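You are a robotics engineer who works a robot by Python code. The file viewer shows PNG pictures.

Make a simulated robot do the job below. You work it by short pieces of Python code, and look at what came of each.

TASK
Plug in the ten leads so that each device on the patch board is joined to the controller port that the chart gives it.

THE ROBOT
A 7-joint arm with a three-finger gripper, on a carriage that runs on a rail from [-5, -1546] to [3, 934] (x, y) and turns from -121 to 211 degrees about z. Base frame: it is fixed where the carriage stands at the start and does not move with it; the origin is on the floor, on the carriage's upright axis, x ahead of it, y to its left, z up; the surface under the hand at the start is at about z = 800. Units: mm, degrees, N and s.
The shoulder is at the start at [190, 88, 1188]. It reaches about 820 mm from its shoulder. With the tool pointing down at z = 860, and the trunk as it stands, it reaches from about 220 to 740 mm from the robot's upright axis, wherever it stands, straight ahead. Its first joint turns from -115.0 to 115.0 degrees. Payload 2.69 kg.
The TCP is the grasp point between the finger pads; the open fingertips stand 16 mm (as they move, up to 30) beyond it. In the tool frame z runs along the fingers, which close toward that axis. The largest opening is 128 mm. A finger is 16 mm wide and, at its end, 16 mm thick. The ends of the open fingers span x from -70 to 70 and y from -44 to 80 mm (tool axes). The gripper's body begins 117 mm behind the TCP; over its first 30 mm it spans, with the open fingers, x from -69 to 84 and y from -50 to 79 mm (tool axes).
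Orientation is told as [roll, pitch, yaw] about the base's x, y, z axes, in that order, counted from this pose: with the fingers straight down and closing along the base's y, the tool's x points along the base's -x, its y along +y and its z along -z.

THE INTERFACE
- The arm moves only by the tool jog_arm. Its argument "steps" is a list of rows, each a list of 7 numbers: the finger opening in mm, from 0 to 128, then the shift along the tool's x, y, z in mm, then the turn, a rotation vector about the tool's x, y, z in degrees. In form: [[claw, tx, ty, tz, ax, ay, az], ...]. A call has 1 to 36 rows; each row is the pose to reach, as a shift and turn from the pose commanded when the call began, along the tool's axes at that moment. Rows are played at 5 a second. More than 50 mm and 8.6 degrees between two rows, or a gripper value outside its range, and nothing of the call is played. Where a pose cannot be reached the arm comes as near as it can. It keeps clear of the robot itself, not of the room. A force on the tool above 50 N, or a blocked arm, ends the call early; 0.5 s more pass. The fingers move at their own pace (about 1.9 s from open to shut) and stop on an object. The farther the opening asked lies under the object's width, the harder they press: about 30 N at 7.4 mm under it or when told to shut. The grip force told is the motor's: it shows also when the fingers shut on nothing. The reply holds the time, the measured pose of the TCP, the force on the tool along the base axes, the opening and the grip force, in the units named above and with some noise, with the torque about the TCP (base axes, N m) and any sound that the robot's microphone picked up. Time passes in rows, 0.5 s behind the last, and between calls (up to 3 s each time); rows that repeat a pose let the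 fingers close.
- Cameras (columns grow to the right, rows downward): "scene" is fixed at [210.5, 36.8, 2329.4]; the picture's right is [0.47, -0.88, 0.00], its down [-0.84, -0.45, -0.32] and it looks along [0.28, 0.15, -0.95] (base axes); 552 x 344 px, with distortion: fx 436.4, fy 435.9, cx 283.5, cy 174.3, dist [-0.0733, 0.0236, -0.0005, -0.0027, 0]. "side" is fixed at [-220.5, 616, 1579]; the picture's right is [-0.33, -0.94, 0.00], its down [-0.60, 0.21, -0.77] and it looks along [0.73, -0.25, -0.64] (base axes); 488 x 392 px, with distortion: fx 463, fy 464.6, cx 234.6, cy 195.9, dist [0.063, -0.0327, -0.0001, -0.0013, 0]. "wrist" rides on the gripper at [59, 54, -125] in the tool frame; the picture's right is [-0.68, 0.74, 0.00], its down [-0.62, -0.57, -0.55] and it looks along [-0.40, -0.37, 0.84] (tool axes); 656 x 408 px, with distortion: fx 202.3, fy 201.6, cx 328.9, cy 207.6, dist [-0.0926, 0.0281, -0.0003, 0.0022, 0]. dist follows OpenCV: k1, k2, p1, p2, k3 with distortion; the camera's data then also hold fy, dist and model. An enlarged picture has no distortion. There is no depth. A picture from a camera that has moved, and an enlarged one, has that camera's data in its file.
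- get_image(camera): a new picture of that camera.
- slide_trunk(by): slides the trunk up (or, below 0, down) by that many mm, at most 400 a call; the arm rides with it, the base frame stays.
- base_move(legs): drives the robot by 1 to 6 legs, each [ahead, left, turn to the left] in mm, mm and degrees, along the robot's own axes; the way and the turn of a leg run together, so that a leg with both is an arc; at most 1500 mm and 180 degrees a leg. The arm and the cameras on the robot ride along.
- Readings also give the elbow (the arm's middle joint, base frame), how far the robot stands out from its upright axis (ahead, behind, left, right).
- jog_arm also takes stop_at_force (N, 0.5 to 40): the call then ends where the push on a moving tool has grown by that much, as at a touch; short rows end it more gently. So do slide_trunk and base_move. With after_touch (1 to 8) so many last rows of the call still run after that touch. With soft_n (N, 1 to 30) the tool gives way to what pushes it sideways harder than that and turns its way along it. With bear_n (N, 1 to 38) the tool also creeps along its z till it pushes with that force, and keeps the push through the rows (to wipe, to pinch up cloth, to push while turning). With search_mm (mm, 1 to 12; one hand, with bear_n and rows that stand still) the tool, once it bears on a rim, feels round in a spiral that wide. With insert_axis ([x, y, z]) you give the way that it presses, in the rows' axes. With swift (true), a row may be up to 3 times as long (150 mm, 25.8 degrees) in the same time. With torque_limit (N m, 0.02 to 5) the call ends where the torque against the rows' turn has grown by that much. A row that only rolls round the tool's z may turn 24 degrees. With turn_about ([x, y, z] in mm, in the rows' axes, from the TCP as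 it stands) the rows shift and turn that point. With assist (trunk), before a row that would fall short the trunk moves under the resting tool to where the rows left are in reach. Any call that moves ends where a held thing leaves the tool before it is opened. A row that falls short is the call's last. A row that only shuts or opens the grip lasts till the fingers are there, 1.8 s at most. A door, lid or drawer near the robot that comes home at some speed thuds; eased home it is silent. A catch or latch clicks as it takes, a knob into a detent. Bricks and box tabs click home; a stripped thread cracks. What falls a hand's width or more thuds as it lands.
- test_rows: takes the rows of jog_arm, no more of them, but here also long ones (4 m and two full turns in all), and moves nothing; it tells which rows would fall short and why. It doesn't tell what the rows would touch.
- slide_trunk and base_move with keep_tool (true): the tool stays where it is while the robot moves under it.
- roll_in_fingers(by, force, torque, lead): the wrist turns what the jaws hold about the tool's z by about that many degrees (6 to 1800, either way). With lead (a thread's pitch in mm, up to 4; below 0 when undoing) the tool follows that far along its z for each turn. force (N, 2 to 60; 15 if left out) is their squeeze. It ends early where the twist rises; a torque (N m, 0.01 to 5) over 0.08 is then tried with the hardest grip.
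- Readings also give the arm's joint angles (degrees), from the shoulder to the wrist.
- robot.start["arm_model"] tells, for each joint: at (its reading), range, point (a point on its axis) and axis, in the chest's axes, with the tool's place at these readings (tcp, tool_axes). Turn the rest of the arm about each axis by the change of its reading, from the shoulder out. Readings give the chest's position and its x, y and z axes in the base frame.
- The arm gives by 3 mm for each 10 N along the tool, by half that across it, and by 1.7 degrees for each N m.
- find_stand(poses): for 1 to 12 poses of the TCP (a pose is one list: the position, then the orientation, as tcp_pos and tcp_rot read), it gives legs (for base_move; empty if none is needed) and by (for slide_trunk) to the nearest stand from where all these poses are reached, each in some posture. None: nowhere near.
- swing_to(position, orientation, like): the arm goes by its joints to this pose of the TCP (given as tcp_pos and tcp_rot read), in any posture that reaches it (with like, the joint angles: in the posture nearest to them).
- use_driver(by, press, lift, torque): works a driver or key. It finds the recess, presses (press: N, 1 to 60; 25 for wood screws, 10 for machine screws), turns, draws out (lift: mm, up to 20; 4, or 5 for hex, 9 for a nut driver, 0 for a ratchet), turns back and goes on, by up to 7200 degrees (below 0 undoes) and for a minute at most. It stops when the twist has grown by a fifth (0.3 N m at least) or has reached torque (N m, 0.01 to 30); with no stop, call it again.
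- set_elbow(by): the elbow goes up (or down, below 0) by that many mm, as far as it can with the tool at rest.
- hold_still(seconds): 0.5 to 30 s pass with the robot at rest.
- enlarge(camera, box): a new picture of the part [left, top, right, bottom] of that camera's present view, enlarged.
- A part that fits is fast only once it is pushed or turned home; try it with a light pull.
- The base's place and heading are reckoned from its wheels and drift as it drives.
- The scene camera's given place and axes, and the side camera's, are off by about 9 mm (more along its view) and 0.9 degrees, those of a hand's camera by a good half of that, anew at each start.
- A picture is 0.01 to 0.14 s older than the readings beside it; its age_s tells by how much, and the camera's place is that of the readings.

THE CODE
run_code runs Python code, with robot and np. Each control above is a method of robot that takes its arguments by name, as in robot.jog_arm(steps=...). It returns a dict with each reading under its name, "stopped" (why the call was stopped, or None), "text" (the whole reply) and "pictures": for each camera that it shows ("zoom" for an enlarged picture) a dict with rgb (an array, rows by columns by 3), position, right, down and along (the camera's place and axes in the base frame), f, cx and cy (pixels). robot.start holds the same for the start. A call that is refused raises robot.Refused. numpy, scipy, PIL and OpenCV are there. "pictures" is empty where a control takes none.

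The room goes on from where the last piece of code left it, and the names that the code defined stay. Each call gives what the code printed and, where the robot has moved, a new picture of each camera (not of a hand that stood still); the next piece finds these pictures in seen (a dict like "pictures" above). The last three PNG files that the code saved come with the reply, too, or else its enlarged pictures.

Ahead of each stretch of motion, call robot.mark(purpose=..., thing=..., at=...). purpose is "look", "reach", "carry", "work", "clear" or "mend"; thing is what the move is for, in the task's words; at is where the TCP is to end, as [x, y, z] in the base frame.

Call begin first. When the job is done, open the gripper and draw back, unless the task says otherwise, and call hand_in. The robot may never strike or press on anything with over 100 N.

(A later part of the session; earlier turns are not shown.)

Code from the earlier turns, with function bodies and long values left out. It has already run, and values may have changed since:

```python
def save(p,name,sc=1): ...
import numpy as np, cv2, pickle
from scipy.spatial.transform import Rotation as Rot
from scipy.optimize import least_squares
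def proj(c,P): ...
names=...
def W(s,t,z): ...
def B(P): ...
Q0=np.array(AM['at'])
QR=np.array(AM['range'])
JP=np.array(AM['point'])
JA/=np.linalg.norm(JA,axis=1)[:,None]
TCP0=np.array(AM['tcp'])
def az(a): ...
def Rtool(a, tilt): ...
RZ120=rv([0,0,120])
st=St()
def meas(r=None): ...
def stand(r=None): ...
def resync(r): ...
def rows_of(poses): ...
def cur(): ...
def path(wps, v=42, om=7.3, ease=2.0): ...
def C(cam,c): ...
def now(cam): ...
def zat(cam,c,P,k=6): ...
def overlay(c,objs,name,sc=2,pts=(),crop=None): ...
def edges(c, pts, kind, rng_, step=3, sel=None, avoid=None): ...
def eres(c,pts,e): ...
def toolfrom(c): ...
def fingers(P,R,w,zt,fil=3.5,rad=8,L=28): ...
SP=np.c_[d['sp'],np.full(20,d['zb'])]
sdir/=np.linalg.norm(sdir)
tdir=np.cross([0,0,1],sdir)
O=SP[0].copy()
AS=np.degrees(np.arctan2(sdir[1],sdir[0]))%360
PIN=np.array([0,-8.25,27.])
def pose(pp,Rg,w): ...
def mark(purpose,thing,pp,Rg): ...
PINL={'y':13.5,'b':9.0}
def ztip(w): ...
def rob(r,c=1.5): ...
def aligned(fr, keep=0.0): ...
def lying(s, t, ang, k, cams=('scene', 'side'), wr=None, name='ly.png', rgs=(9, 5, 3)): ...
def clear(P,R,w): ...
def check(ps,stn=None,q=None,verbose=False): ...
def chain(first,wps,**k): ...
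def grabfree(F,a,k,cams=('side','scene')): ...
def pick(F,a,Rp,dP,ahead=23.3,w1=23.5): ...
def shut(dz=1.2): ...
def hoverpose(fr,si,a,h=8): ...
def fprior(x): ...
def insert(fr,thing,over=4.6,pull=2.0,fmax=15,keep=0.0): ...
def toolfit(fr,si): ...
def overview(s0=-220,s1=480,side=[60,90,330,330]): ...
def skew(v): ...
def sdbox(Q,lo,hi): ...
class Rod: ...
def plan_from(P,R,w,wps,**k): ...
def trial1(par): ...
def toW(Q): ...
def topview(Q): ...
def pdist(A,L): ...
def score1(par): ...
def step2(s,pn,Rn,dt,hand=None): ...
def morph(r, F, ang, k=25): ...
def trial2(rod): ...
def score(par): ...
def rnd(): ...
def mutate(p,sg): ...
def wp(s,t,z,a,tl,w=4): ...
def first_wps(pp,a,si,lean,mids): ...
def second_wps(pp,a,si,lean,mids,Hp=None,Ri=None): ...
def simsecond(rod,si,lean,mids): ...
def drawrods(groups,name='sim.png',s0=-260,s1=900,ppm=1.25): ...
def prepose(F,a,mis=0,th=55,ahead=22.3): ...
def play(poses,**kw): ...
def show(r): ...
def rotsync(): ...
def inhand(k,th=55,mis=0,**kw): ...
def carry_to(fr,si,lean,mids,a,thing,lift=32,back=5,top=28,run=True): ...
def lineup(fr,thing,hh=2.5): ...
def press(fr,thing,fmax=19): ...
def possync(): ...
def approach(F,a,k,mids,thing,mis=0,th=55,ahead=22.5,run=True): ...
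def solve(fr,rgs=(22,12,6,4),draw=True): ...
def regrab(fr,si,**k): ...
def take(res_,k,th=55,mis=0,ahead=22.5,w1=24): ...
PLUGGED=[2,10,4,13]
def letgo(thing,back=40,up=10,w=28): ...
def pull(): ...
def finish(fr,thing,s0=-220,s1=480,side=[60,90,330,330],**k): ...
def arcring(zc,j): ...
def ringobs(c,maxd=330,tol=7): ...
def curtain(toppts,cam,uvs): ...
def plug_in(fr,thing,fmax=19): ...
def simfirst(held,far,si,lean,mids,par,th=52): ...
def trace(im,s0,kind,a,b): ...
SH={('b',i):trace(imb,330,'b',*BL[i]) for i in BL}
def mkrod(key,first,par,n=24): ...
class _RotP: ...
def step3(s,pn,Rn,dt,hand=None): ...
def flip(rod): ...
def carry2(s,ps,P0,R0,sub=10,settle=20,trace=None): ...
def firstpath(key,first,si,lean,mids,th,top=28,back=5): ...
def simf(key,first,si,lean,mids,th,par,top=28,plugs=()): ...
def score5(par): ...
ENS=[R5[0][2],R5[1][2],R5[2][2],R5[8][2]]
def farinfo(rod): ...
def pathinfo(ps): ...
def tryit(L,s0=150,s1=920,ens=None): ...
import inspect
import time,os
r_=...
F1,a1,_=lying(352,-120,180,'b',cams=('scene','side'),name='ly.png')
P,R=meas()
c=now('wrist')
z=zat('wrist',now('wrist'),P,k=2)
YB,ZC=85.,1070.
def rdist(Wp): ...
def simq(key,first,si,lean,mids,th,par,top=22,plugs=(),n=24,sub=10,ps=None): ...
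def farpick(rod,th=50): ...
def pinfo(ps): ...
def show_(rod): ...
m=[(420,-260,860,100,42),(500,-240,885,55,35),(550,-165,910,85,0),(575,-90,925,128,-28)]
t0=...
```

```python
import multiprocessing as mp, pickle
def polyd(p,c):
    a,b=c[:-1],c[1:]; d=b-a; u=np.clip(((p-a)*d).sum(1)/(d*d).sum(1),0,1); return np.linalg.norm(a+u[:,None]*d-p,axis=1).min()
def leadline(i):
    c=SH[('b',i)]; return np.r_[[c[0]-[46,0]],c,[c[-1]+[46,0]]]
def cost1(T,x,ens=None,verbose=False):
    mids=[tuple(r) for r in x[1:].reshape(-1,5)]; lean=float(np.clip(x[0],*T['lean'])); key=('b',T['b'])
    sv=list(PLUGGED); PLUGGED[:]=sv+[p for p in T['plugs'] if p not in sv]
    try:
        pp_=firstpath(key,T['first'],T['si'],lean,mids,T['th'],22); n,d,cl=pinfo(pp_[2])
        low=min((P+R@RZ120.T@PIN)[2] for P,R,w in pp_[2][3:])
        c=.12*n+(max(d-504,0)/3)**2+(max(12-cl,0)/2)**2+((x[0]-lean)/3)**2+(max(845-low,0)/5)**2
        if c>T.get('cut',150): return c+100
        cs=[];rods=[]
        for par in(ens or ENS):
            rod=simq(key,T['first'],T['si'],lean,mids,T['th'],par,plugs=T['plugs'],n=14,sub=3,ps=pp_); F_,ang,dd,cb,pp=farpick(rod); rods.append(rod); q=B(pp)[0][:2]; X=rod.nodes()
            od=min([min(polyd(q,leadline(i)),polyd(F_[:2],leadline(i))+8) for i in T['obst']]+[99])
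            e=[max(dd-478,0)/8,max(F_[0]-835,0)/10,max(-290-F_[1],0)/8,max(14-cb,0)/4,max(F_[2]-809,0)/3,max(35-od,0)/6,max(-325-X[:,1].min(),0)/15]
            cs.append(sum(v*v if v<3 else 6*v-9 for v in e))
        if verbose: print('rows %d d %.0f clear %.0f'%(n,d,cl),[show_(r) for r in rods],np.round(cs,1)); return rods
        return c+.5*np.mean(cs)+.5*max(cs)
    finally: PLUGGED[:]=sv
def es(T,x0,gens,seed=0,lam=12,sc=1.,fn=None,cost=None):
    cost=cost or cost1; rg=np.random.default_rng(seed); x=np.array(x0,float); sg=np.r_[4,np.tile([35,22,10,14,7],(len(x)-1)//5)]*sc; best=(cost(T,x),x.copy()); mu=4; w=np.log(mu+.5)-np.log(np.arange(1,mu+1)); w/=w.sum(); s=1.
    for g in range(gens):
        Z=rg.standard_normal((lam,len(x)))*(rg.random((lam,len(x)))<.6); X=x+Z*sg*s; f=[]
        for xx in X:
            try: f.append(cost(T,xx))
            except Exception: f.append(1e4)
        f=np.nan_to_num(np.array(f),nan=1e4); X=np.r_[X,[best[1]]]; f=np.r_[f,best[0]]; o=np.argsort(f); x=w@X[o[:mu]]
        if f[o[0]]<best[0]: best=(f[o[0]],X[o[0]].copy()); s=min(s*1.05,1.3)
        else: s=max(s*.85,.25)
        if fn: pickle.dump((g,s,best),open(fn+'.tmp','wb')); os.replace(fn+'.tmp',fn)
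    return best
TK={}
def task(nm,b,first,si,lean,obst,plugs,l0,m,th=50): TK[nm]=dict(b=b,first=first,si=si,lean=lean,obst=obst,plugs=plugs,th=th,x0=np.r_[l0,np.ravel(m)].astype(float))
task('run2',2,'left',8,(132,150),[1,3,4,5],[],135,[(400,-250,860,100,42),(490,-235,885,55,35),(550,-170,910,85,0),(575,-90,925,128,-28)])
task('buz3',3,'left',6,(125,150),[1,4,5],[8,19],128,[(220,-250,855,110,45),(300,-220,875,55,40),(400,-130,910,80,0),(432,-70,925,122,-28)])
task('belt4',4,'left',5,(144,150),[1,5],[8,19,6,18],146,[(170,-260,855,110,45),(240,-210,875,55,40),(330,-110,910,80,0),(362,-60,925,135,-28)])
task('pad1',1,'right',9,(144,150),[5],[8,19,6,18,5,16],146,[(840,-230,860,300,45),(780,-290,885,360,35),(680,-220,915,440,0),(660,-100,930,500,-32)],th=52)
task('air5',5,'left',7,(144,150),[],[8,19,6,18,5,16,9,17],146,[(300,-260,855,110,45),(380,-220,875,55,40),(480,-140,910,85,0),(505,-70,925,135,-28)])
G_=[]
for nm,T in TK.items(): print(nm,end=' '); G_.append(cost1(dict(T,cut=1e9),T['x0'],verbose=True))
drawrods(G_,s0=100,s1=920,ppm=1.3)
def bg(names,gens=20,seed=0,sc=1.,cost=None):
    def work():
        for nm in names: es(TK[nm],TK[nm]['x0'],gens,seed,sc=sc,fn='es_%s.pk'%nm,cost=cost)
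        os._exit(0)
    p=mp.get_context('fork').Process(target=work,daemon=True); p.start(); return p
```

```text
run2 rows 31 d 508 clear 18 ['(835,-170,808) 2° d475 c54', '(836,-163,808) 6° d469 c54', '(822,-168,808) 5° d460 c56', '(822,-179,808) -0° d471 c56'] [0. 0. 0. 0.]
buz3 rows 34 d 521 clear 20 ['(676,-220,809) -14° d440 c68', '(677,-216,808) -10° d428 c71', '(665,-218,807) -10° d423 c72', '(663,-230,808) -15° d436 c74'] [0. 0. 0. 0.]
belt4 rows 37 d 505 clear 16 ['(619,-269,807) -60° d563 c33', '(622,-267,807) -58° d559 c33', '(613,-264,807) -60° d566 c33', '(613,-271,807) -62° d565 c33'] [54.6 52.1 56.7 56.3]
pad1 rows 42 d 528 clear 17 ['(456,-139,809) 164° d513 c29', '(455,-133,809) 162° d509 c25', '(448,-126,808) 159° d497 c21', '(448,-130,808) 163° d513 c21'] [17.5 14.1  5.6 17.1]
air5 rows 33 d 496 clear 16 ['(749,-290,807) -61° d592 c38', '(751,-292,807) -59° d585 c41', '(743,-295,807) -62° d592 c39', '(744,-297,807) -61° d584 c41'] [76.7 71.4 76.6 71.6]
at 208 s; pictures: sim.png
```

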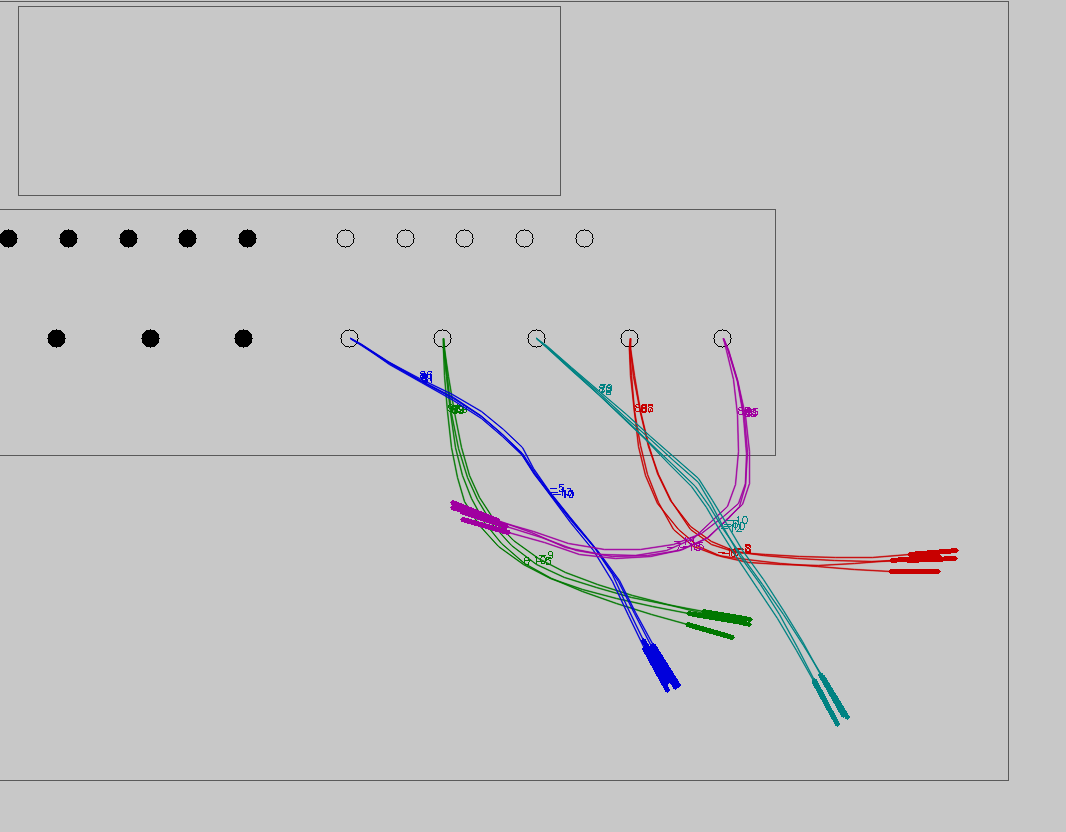

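```python
pr=[bg(['belt4','pad1'],25),bg(['air5','buz3'],25)]
def poll(names):
    for nm in names:
        if os.path.exists('es_%s.pk'%nm):
            g,s_,b=pickle.load(open('es_%s.pk'%nm,'rb')); print(nm,g,round(s_,2),round(b[0],1),b[1][0].round(0),b[1][1:].reshape(-1,5).round(0).astype(int).tolist())
time.sleep(100); poll(TK)
```

```text
belt4 3 0.98 4.1 150.0 [[217, -208, 850, 81, 58], [131, -188, 872, 53, 43], [329, -131, 907, 85, 3], [409, -62, 935, 128, -30]]
air5 3 1.22 4.5 143.0 [[330, -213, 858, 89, 65], [275, -222, 870, 49, 45], [486, -176, 907, 68, -5], [546, -77, 939, 141, -29]]
at 208 s; pictures: none, as the robot has not moved
```

```python
time.sleep(280); poll(TK)
```

```text
belt4 15 0.5 3.6 146.0 [[289, -213, 859, 86, 43], [134, -193, 882, 72, 48], [340, -153, 903, 102, -6], [414, -61, 930, 122, -33]]
air5 13 0.69 3.6 147.0 [[351, -209, 870, 95, 51], [204, -211, 884, 78, 40], [483, -182, 916, 92, -6], [521, -75, 926, 136, -37]]
at 208 s; pictures: none, as the robot has not moved
```

```python
time.sleep(290); poll(TK)
```

```text
buz3 6 0.75 3.4 134.0 [[247, -271, 856, 81, 35], [334, -234, 881, 77, 30], [397, -138, 918, 82, 14], [501, -74, 916, 125, -38]]
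belt4 24 0.25 3.4 148.0 [[284, -198, 865, 87, 44], [143, -201, 879, 77, 39], [336, -182, 905, 109, -5], [414, -56, 935, 132, -31]]
pad1 5 1.3 71.0 147.0 [[833, -228, 890, 287, 46], [746, -318, 875, 341, 51], [568, -269, 912, 452, -15], [700, -89, 923, 506, -51]]
air5 24 0.33 3.4 148.0 [[329, -201, 868, 94, 52], [199, -217, 876, 83, 31], [456, -196, 907, 104, -11], [578, -76, 914, 133, -37]]
at 208 s; pictures: none, as the robot has not moved
```

```python
time.sleep(270); poll(TK)
def bestx(nm): return pickle.load(open('es_%s.pk'%nm,'rb'))[2][1] if os.path.exists('es_%s.pk'%nm) else TK[nm]['x0']
G_=[]
for nm,T in TK.items(): print(nm,end=' '); G_.append(cost1(dict(T,cut=1e9),bestx(nm),verbose=True))
drawrods(G_,s0=100,s1=920,ppm=1.3)
```

```text
buz3 19 0.25 3.2 133.0 [[259, -267, 863, 89, 45], [337, -230, 884, 76, 26], [385, -139, 921, 88, 14], [493, -66, 913, 127, -39]]
belt4 24 0.25 3.4 148.0 [[284, -198, 865, 87, 44], [143, -201, 879, 77, 39], [336, -182, 905, 109, -5], [414, -56, 935, 132, -31]]
pad1 14 0.7 69.6 148.0 [[794, -263, 885, 305, 37], [776, -293, 881, 330, 30], [582, -254, 889, 429, -8], [658, -98, 927, 502, -55]]
air5 24 0.33 3.4 148.0 [[329, -201, 868, 94, 52], [199, -217, 876, 83, 31], [456, -196, 907, 104, -11], [578, -76, 914, 133, -37]]
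run2 rows 31 d 508 clear 18 ['(835,-170,808) 2° d475 c54', '(836,-163,808) 6° d469 c54', '(822,-168,808) 5° d460 c56', '(822,-179,808) -0° d471 c56'] [0. 0. 0. 0.]
buz3 rows 27 d 501 clear 19 ['(708,-222,807) -18° d467 c62', '(705,-219,807) -15° d453 c65', '(698,-219,807) -15° d453 c64', '(700,-227,807) -17° d456 c68'] [0. 0. 0. 0.]
belt4 rows 28 d 477 clear 16 ['(625,-247,809) -30° d474 c60', '(615,-241,807) -19° d433 c77', '(590,-240,807) -17° d421 c80', '(603,-252,809) -26° d447 c73'] [0. 0. 0. 0.]
pad1 rows 43 d 528 clear 16 ['(424,-122,809) 158° d482 c18', '(424,-120,809) 158° d484 c16', '(421,-118,807) 155° d473 c15', '(418,-120,808) 158° d482 c15'] [0.2 0.5 0.  0.2]
air5 rows 28 d 465 clear 16 ['(713,-288,809) -35° d478 c84', '(699,-279,809) -28° d451 c93', '(656,-274,808) -27° d440 c90', '(689,-284,809) -31° d457 c91'] [0. 0. 0. 0.]
at 208 s; pictures: sim.png
```

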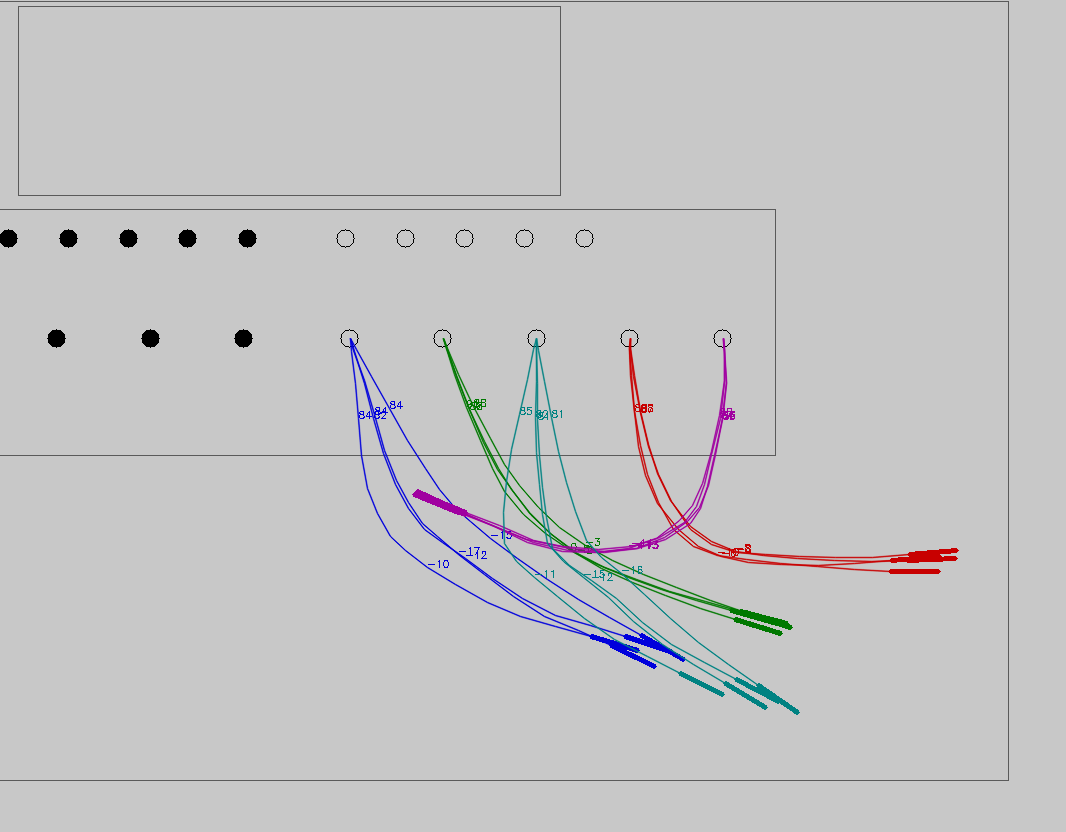

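```python
def secondpath(F_,ang,si,lean,mids,th,top=22,lift=34,back=5):
    a=(AS+ang)%360; pp=W(*F_[:2],807.9)-24.5*az(a); P0,R0,_=pose(pp,Rtool(a,th),4); Ri=Rtool(lean,th-90); hh=24+8.5+9
    ps=plan_from(P0,R0,4,[(pp+[0,0,lift]-back*az(a),Rtool(a,th-3),4)]+[wp(*m) for m in mids]+[(SP[si]+[0,0,hh+top],Ri,4),(SP[si]+[0,0,hh],Ri,4)])+[pose(SP[si]+[0,0,z],Ri,4) for z in(35,30,24)]
    return P0,R0,ps
def sim2(rod,si,lean,mids,th=48,top=22,sub=4):
    F_,z_=rod.far(); r=flip(rod); P0,R0,ps=secondpath(F_,np.degrees(np.arctan2(z_[1],z_[0])),si,lean,mids,th,top)
    r.carry(ps,P0,R0,sub=sub); r.held=r.nodes(); r.pi=ps; return r.rest(60)
def loopinfo(r):
    X=r.nodes(); m=X[len(X)//2]; return 'apex(%.0f,%.0f,%.0f)'%(m[0],m[1],m[2]-845)
R1={}
for nm,T in TK.items():
    x=bestx(nm); R1[nm]=[simq(('b',T['b']),T['first'],T['si'],float(np.clip(x[0],*T['lean'])),[tuple(r) for r in x[1:].reshape(-1,5)],T['th'],p,plugs=T['plugs'],n=18,sub=4) for p in ENS]
def try2(L,s0=200,s1=920):
    G_=[]
    for nm,si,lean,mids,th,top in L:
        sv=list(PLUGGED); PLUGGED[:]=sv+[p for p in TK[nm]['plugs']+[TK[nm]['si']] if p not in sv]
        try:
            A=[sim2(r,si,lean,mids,th,top) for r in R1[nm]]; G_.append(A); P,R,_=A[0].pi[-1]
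            print(nm,[loopinfo(r) for r in A],np.round(pinfo(A[0].pi)),'seat',{k:round(v) for k,v in clear(P,R,15.5).items() if k in('dev','plugs','board')},round(rdist(P-280*R[:,2])[0]))
        finally: PLUGGED[:]=sv
    drawrods(G_,s0=s0,s1=s1,ppm=1.4); return G_
G_=try2([('run2',19,190,[(720,-210,890,265,28),(610,-190,950,230,-5),(550,-60,975,195,-35)],48,25),
         ('buz3',18,193,[(620,-220,890,255,25),(540,-170,950,220,-8),(495,-50,975,195,-36)],48,25),
         ('belt4',16,194,[(520,-220,890,250,25),(450,-160,950,220,-8),(405,-50,975,195,-36)],50,25),
         ('pad1',17,213,[(470,-190,890,120,20),(480,-150,930,170,-15),(478,-40,932,208,-40),(467,35,913,213,-42)],48,10),
         ('air5',15,226,[(580,-240,890,250,25),(480,-160,930,235,-10),(420,-40,932,226,-40),(386,35,913,226,-42)],48,10)])
```

```text
run2 ['apex(625,149,141)', 'apex(622,152,138)', 'apex(608,112,185)', 'apex(608,173,95)'] [ 28. 514.  31.] seat {'board': 4, 'dev': 39, 'plugs': 34} 489
buz3 ['apex(439,123,164)', 'apex(447,145,143)', 'apex(450,85,189)', 'apex(462,168,96)'] [ 26. 485.  25.] seat {'board': 4, 'dev': 38, 'plugs': 19} 476
belt4 ['apex(327,121,158)', 'apex(344,153,125)', 'apex(344,81,190)', 'apex(372,169,92)'] [ 25. 467.  32.] seat {'board': 4, 'dev': 43, 'plugs': 25} 463
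pad1 ['apex(572,108,145)', 'apex(568,118,133)', 'apex(571,75,164)', 'apex(560,137,99)'] [ 30. 491.  24.] seat {'board': 4, 'dev': 41, 'plugs': 13} 489
air5 ['apex(461,112,175)', 'apex(458,103,181)', 'apex(452,78,193)', 'apex(462,147,135)'] [ 22. 493.  25.] seat {'board': 4, 'dev': 44, 'plugs': 9} 491
at 208 s; pictures: sim.png
```

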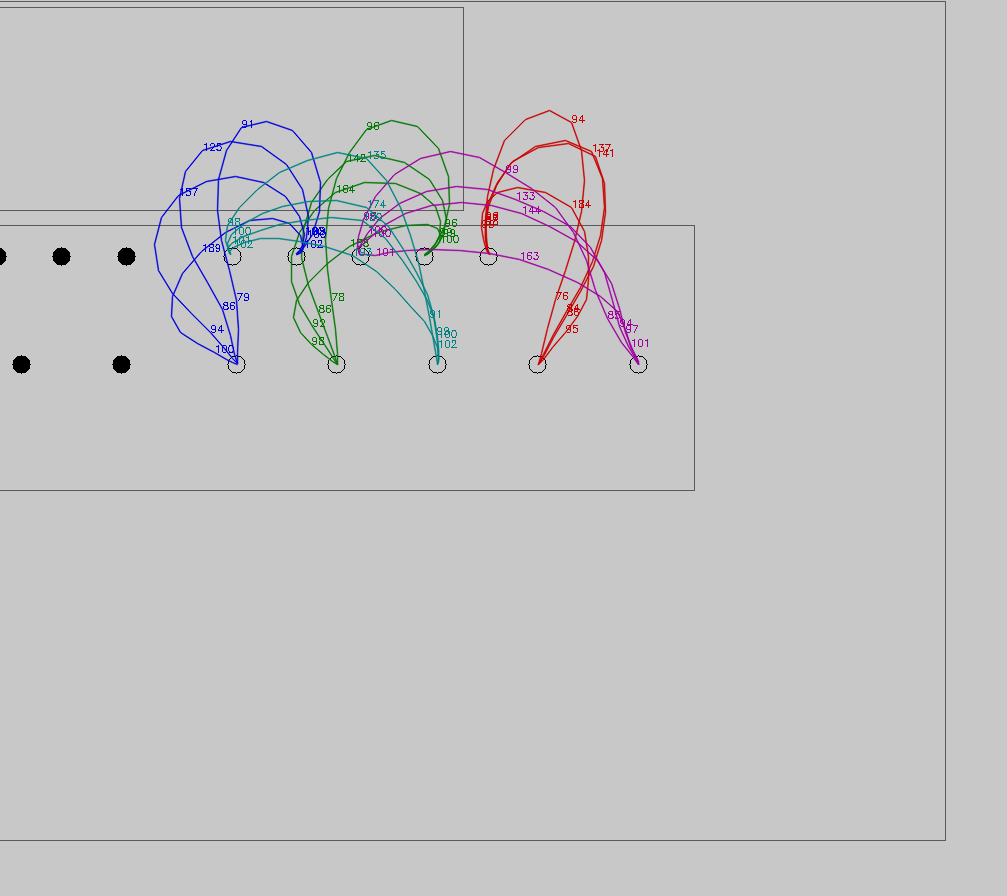

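```python
for p_ in pr:
    if p_.is_alive(): p_.terminate()
F,a0,_=lying(364,-170,180,'b',name='ly.png')
pp,Rg=cur(); print(B(pp), B(pp-45*Rg[:,2]))
ps=path([(pp-35*Rg[:,2],Rg,28),wp(243,-45,948,172,-37,28),wp(258,-118,935,145,-8,28),wp(295,-138,895,115,32,28)])
q=check(ps); print(robot.test_rows(steps=rows_of(ps))['text'])
print(B(ps[-1][0]+[0,-112,0]))
```

```text
plug front [ 364.38 -170.78  807.08] heading 179.9 az 109.1 pitch 0.1 [61, 40]
[[280.7   50.78 909.48]] [[270.65  22.82 943.27]]
17 rows; ik err 0.1 q end [-11.  21.  56.  57.  -8. 106.  45.] min [-57.  21.  26.  57. -42.  10.  45.] max [-11.  48.  56. 103.  -8. 106.  75.] max step 10.0 {'table': (89, 16), 'board': (49, 0), 'dev': (49, 0), 'chart': (87, 0), 'plugs': (24, 0)}
every row is in reach
[[ 408.05 -174.09  922.27]]
at 208 s; pictures: scene, wrist, side, ly.png
```

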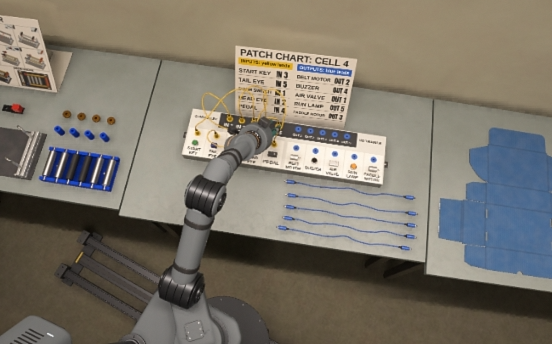

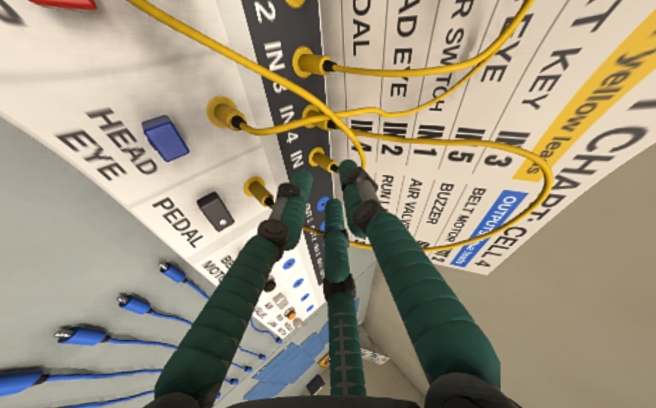

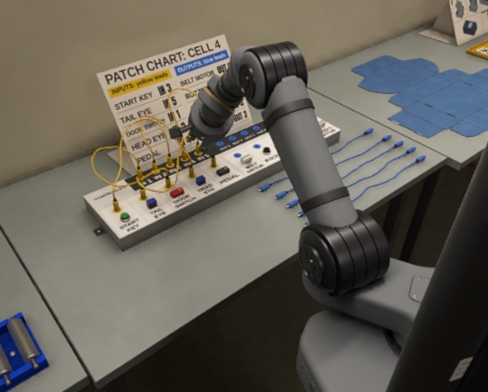

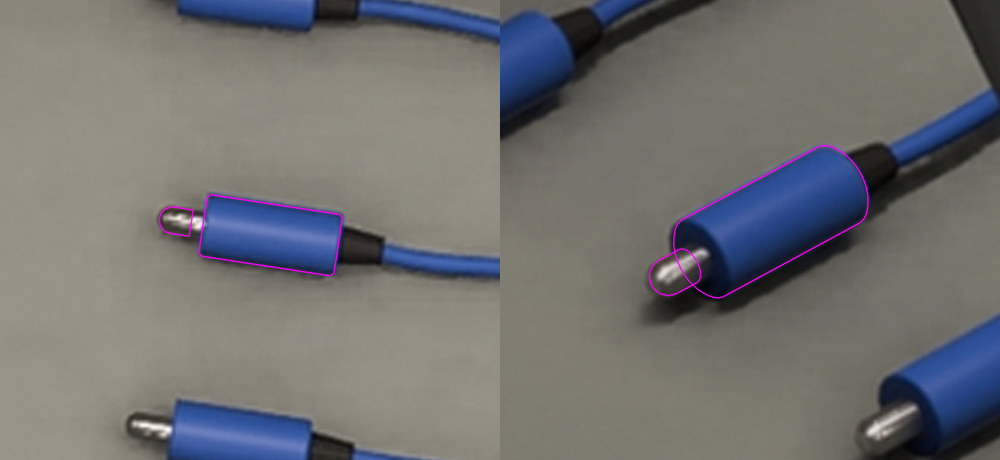

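```python
Rp,G,pre=prepose(F,a0,0,50,23.3)
mark('reach','blue lead for RUN LAMP',G,Rp)
r=play(ps)
if not r['stopped']:
    r=robot.base_move(legs=[[0,-112,0]]); print(r['text']); resync(r); possync(); print(stand(), toolfrom(now('wrist'))[0]-meas()[0])
```

```text
t 211.7 stop - P [631.1, 269.2, 920.8] F [0.6, 0.2, -0.4] w 27.9 g 0.1 q [-10.8, 21.7, 55.9, 56.8, -8.1, 106.2, 44.8] chest [2.0, 196.2, 1085.3] []
    err [ 0.84 -2.04 -1.47] [ 0.17 -0.07 -0.18]
time: 213.2
tcp_pos: [629.5, 159.4, 922.0]
tcp_rot: [-17.2, 27.1, -99.0]
force: [-0.9, 0.1, -0.9]
wrist_torque: [0.0, 0.0, -0.02]
width: 27.9
grip_force: 0.1
joint angles: [-11.0, 21.7, 55.8, 56.8, -8.3, 106.0, 45.1]
elbow: [467.7, 67.3, 1217.2]
trunk travel left (down, up): [-702.0, 288.0]
robot x, y, heading: [-0.1, 86.6, 0.5]
stands out: [754.0, 219.0, 1058.0, 1843.0]
chest position: [0.9, 84.5, 1086.2]
chest axes: [[1.0, 0.0017, 0.0], [-0.0017, 1.0, 0.0003], [0.0, -0.0003, 1.0]]
t 213.2 stop - P [629.5, 159.4, 922.0] F [-0.9, 0.1, -0.9] w 27.9 g 0.1 q [-11.0, 21.7, 55.8, 56.8, -8.3, 106.0, 45.1] chest [0.9, 84.5, 1086.2] []
(0.9, 84.5, 0.5, 1086.2) [-0.1   1.8  -0.66]
at 213 s; pictures: scene, wrist, side
```

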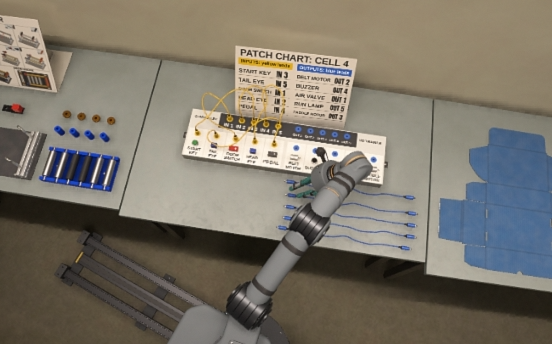

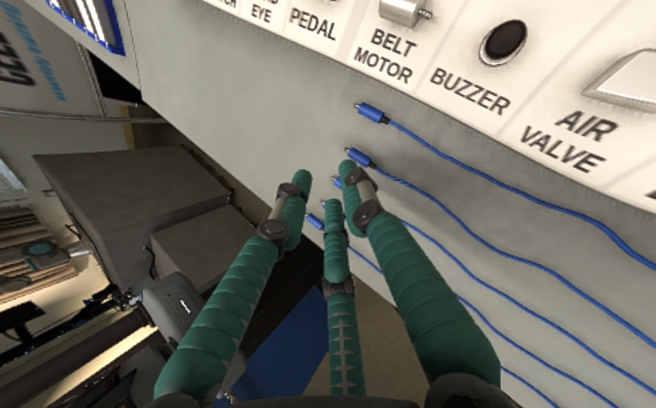

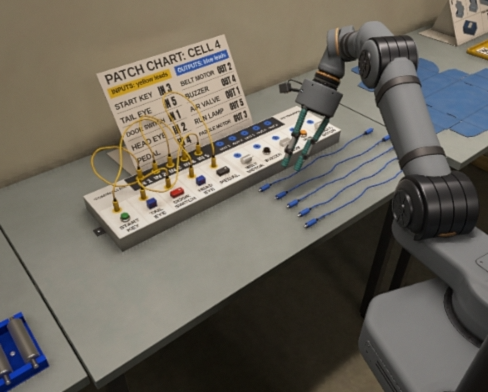

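```python
def handfit(name='hf.png'):
    c=now('wrist'); P1,R1=toolfrom(c); P2,R2=meas(); P0=(P1+P2)/2; R0=Rot.from_matrix([R1,R2]).mean().as_matrix(); w=st.r['width']; pp,_=cur()
    vs=[C(cam,zat(cam,now(cam),pp,k=6)) for cam in('side','scene')]; x=np.zeros(3)
    for rg in(10,6,4):
        ob=lambda x:fingers(P0+x,R0,w,ztip(w),2.1,7.75,22)
        E=[[edges(v,o,'g',rg,step=3,sel=lambda i,j,a:i>=48 or j>=48) for o in ob(x)] for v in vs]
        x=least_squares(lambda y:np.r_[rob(np.concatenate([eres(v,o,e) for v,es in zip(vs,E) for o,e in zip(ob(y),es)]),1.5),y/10],x).x
    print('seen - measured',x.round(2),[sum(len(e[0]) for e in es) for es in E]); ims=[]
    for v in vs:
        im=overlay(v,ob(x),None,sc=3); u=(proj(v,pp)[0]*3).astype(int); a_=int(np.clip(u[0]-250,0,im.shape[1]-500)); b_=int(np.clip(u[1]-280,0,im.shape[0]-500)); ims.append(im[b_:b_+500,a_:a_+500])
    save(np.hstack(ims),name); return x
handfit()
print(stand(),st.r['robot x, y, heading'])
approach(F,a0,'b',[],'blue lead for RUN LAMP',th=50,run=False)
```

```text
seen - measured [-0.49  1.9   0.08] [119, 58]
(0.9, 84.5, 0.5, 1086.2) [-0.1, 86.6, 0.5]
5 rows; ik err 0.1 q end [ -0.  16.  76.  43.   1. 114.  38.] min [ -9.  16.  58.  43.  -8. 108.  38.] max [  0.  21.  76.  55.   1. 115.  44.] max step 7.0 {'table': (22, 4), 'board': (45, 4), 'dev': (80, 4), 'chart': (209, 4), 'plugs': (179, 4)}
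   grasp ik 0.0 [ -3.  18.  78.  46.   4. 110.  38.] {'table': 2, 'board': 47, 'dev': 62, 'chart': 200, 'plugs': 172}
at 213 s; pictures: scene, wrist, side, hf.png
```

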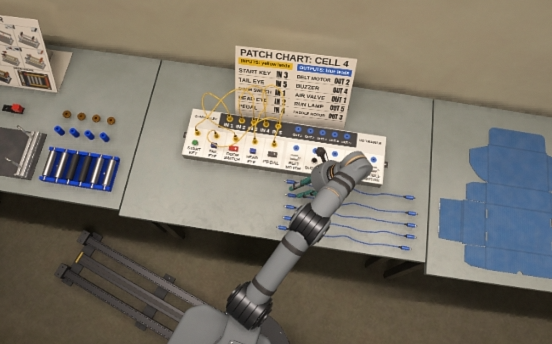

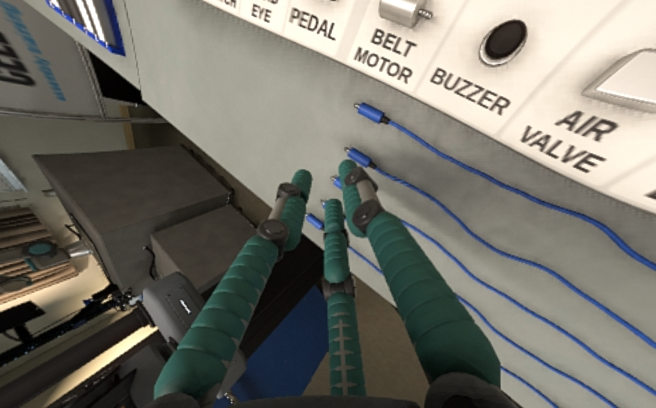

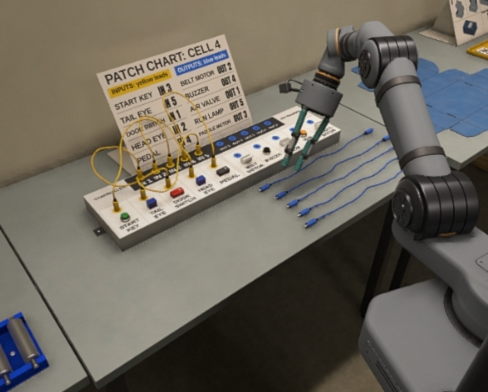

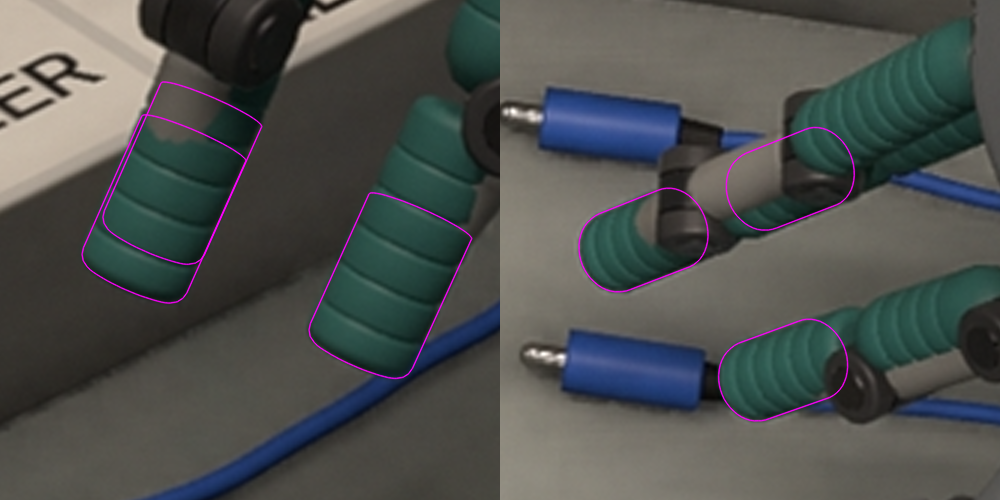

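```python
thing='blue lead for RUN LAMP'
res_=approach(F,a0,'b',[],thing,th=50,ahead=23.3)
```

```text
5 rows; ik err 0.1 q end [  0.  16.  77.  43.   1. 114.  38.] min [ -9.  16.  58.  43.  -8. 108.  38.] max [  1.  21.  77.  55.   1. 115.  44.] max step 7.0 {'table': (22, 4), 'board': (45, 4), 'dev': (80, 4), 'chart': (209, 4), 'plugs': (179, 4)}
   grasp ik 0.0 [ -3.  18.  78.  46.   4. 110.  38.] {'table': 2, 'board': 47, 'dev': 62, 'chart': 200, 'plugs': 173}
t 214.7 stop - P [637.3, 148.0, 854.5] F [0.7, 0.4, -0.3] w 27.9 g 0.1 q [1.5, 14.1, 77.2, 41.4, 0.8, 115.8, 38.0] chest [1.0, 84.3, 1086.2] []
    err [ 1.09 -4.    1.35] [ 0.01  0.17 -0.15]
plug [ 364.19 -170.88  807.03] moved [-0.15  0.14 -0.05] az 109.2 pitch 0.4 tool-cmd [ 0.9  -0.55  1.35] [-0.11  0.18 -0.03] [64, 26, 32] [114, 67, 32]
at 215 s; pictures: scene, wrist, side, free.png
```

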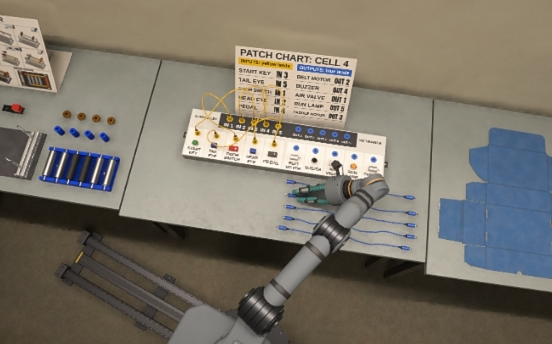

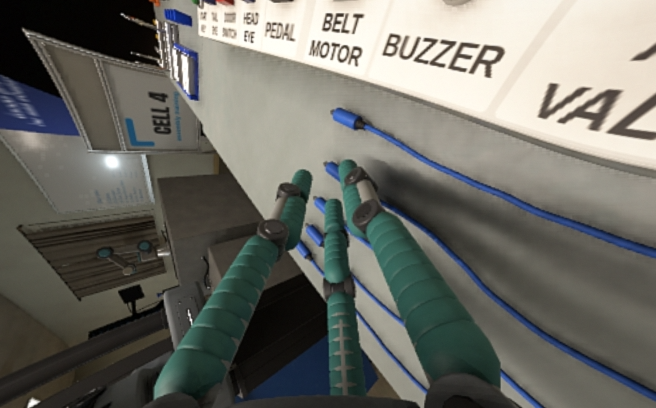

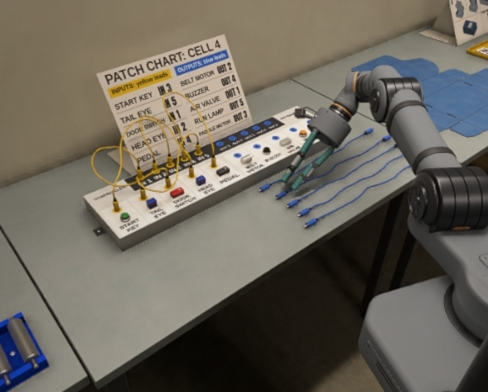

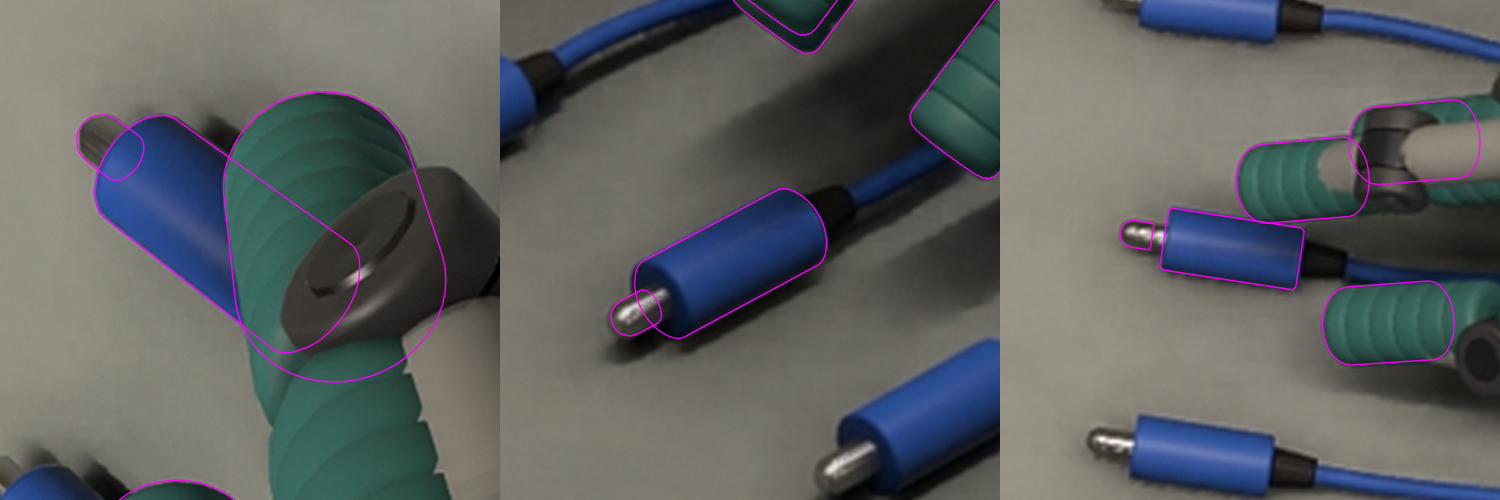

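```python
ZC=1086.
TK['run2b']=dict(TK['run2'])
pr=[bg(['run2'],14,seed=1,sc=.6),bg(['run2b'],14,seed=2,sc=.6)]
for p_ in pr: p_.join(250)
poll(['run2','run2b']); G_=[]
for nm in('run2','run2b'): G_.append(cost1(dict(TK[nm],cut=1e9),bestx(nm),verbose=True))
drawrods(G_,s0=300,s1=920,ppm=1.3)
```

```text
run2 13 0.45 2.9 137.0 [[366, -245, 858, 96, 43], [464, -258, 881, 87, 29], [524, -186, 914, 102, 11], [584, -90, 928, 127, -31]]
run2b 13 0.25 3.1 138.0 [[393, -255, 849, 92, 47], [437, -236, 883, 75, 24], [533, -164, 903, 86, -5], [589, -80, 924, 128, -33]]
rows 24 d 501 clear 18 ['(833,-150,808) 9° d470 c49', '(830,-146,808) 11° d463 c49', '(813,-155,808) 11° d450 c51', '(832,-154,808) 8° d471 c49'] [0. 0. 0. 0.]
rows 26 d 501 clear 18 ['(822,-171,808) 4° d466 c55', '(825,-164,808) 7° d462 c55', '(810,-169,808) 6° d452 c56', '(823,-173,808) 2° d470 c55'] [0. 0. 0. 0.]
at 215 s; pictures: sim.png
```

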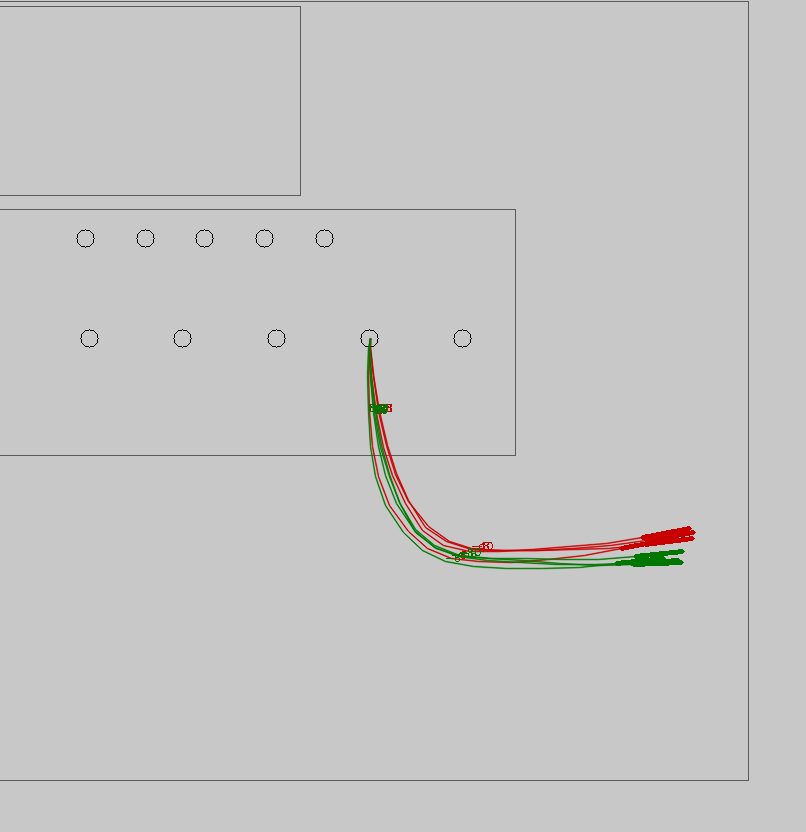

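```python
a0=res_[1]; fr=take(res_,'b',th=50,ahead=23.3)
if fr: fr1=fr; fr=carry_to(fr,8,138,[(393,-255,851,92,47),(440,-238,883,75,24),(533,-164,905,86,-5),(587,-80,924,128,-33)],a0,thing,top=22)
```

```text
t 217.0 stop stopped in row 8: the force on the tool changed by as much as was aske P [632.0, 162.7, 832.8] F [-0.4, 0.0, 0.4] w 24.7 g 0.0 q [-2.1, 17.4, 77.7, 46.0, 3.9, 109.8, 38.1] chest [0.9, 84.3, 1086.1] []
touch at pinch z 809.4, plug axis 807.0
t 217.9 stop - P [630.3, 163.7, 831.4] F [0.3, 0.3, 1.3] w 16.9 g 28.9 q [-2.1, 17.4, 77.8, 45.9, 4.0, 109.8, 38.1] chest [0.8, 84.3, 1086.2] []
    err [-1.28 -1.48 -0.51] [ 0.16  0.02 -0.22]
tool-given [ 0.4   2.37  1.07 -0.15 -0.26  0.39] | in hand: side 0.2 up -2.2 ahead 23.3 pitch 4.6 yaw 0.5 dw -1.7 | rings 0 False med res 0.35 [[70, 31], [10, 16], [18, 0]]
23 rows; ik err 0.1 q end [-25.  21.  63.  52. -55.  50.  89.] min [-30.  19.  37.  48. -55.  50.  36.] max [ -3.  58.  76.  97.  16. 109.  93.] max step 21.0 {'table': (15, 0), 'board': (25, 22), 'dev': (13, 22), 'chart': (108, 22), 'plugs': (154, 22)}
   seated: {'table': 48, 'board': 4, 'dev': 5, 'chart': 95, 'plugs': 144}
t 223.0 stop - P [831.5, 65.8, 902.0] F [-0.7, 0.1, 0.0] w 16.9 g 29.7 q [-24.2, 20.4, 62.6, 53.1, -55.1, 49.8, 89.1] chest [0.8, 84.4, 1086.2] []
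    err [-1.74 -1.98  0.43] [-0.09  0.42  0.09]
tool-given [-1.47  3.43 -1.13  0.32 -0.03  0.08] | in hand: side -0.4 up -3.2 ahead 23.4 pitch 6.7 yaw 1.1 dw -1.9 | rings 5 True med res 0.42 [[45, 14], [11, 2], [7, 0]]
tip-socket [-3.21  2.09  7.72] lean deg [-2.34  1.14] | tool-cmd [-2.96  1.56 -0.49] [0.19 0.29 0.2 ]
at 223 s; pictures: scene, wrist, side, fit.png
```

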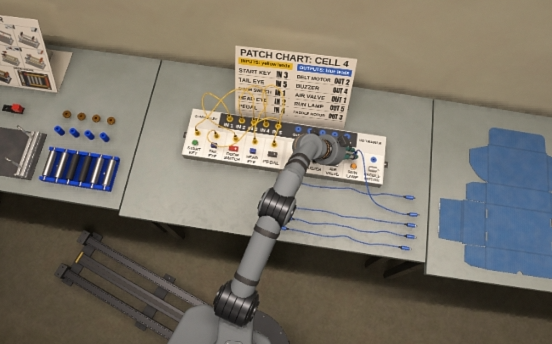

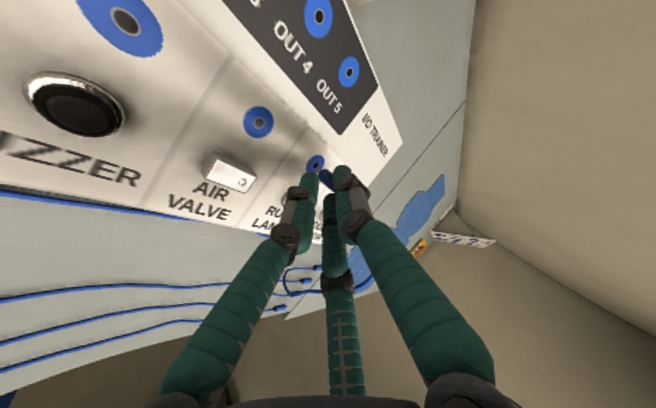

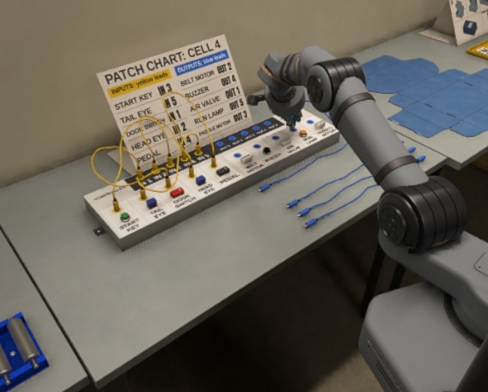

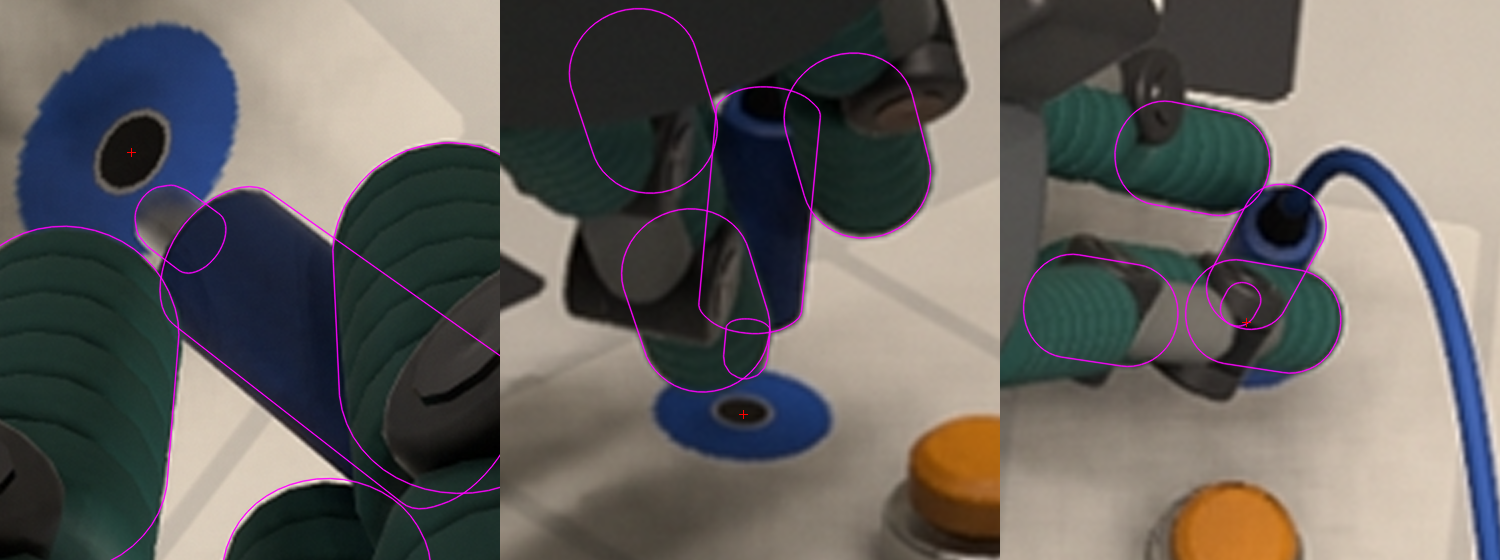

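```python
def seatclear(fr):
    Pa,Ra,h0=aligned(fr); P,R,_=pose(Pa-[0,0,PINL[fr['k']]],Ra,15.5); c={k:round(v,1) for k,v in clear(P,R,15.5).items()}; print('seated',c,'reach',rdist(P-280*R[:,2]).round(0)); return c
c_=seatclear(fr)
if min(c_.values())>1.5: f2,ok=finish(fr,thing,s0=250,s1=920,side=[200,60,450,260])
```

```text
seated {'table': 70.8, 'board': 26.5, 'dev': 17.9, 'chart': 107.8, 'plugs': 173.6} reach [480.]
t 223.8 stop - P [834.7, 65.9, 895.5] F [0.6, 0.2, -0.5] w 16.9 g 30.4 q [-27.5, 24.2, 63.1, 55.4, -59.6, 45.5, 96.1] chest [0.9, 84.2, 1086.2] []
    err [ 0.2  -0.74  0.01] [-0.09  0.11 -0.1 ]
tool-given [-1.27  3.13  0.25  0.08  0.12  0.15] | in hand: side -0.4 up -2.7 ahead 23.2 pitch 6.5 yaw 1.2 dw -2.0 | rings 4 True med res 0.37 [[10, 23], [10, 0], [9, 0]]
tip-socket [1.05 0.58 3.64] lean deg [ 0.18 -0.39] | tool-cmd [-1.66  2.12  0.07] [0.   0.21 0.13]
t 226.4 stop stopped in row 10: the force on the tool changed by as much as was ask P [834.1, 64.3, 881.3] F [-1.9, 0.2, 3.4] w 16.9 g 29.8 q [-28.5, 25.4, 64.9, 55.2, -61.1, 43.9, 98.6] chest [-0.1, 86.4, 1085.2] ['heard: snap']
    err [ 0.49 -1.45 -0.41] [-0.65 -0.27  0.01]
t 228.2 stop stopped in row 6: the force on the tool changed by as much as was aske P [834.0, 64.2, 881.7] F [0.2, -1.6, -3.9] w 16.9 g 29.8 q [-27.8, 24.9, 64.4, 55.4, -59.6, 44.1, 97.4] chest [0.2, 85.5, 1085.6] []
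    err [ 0.39 -1.55 -0.39] [ 0.    0.09 -0.06]
3 rings; tool-cmd [-1.2   1.96  0.67] pinch over socket [ 0.48 -0.17 22.87] depth if not slipped 9.3
snap True held True
t 229.7 stop - P [812.8, 81.8, 924.6] F [0.3, 0.0, 0.3] w 27.2 g 0.1 q [-32.0, 28.0, 56.2, 62.8, -59.6, 45.3, 97.1] chest [-0.3, 85.7, 1085.5] []
    err [-0.55 -1.2   2.64] [-0.08 -0.01  0.1 ]
at 230 s; pictures: scene, wrist, side, a.png, top.png, side.png
```

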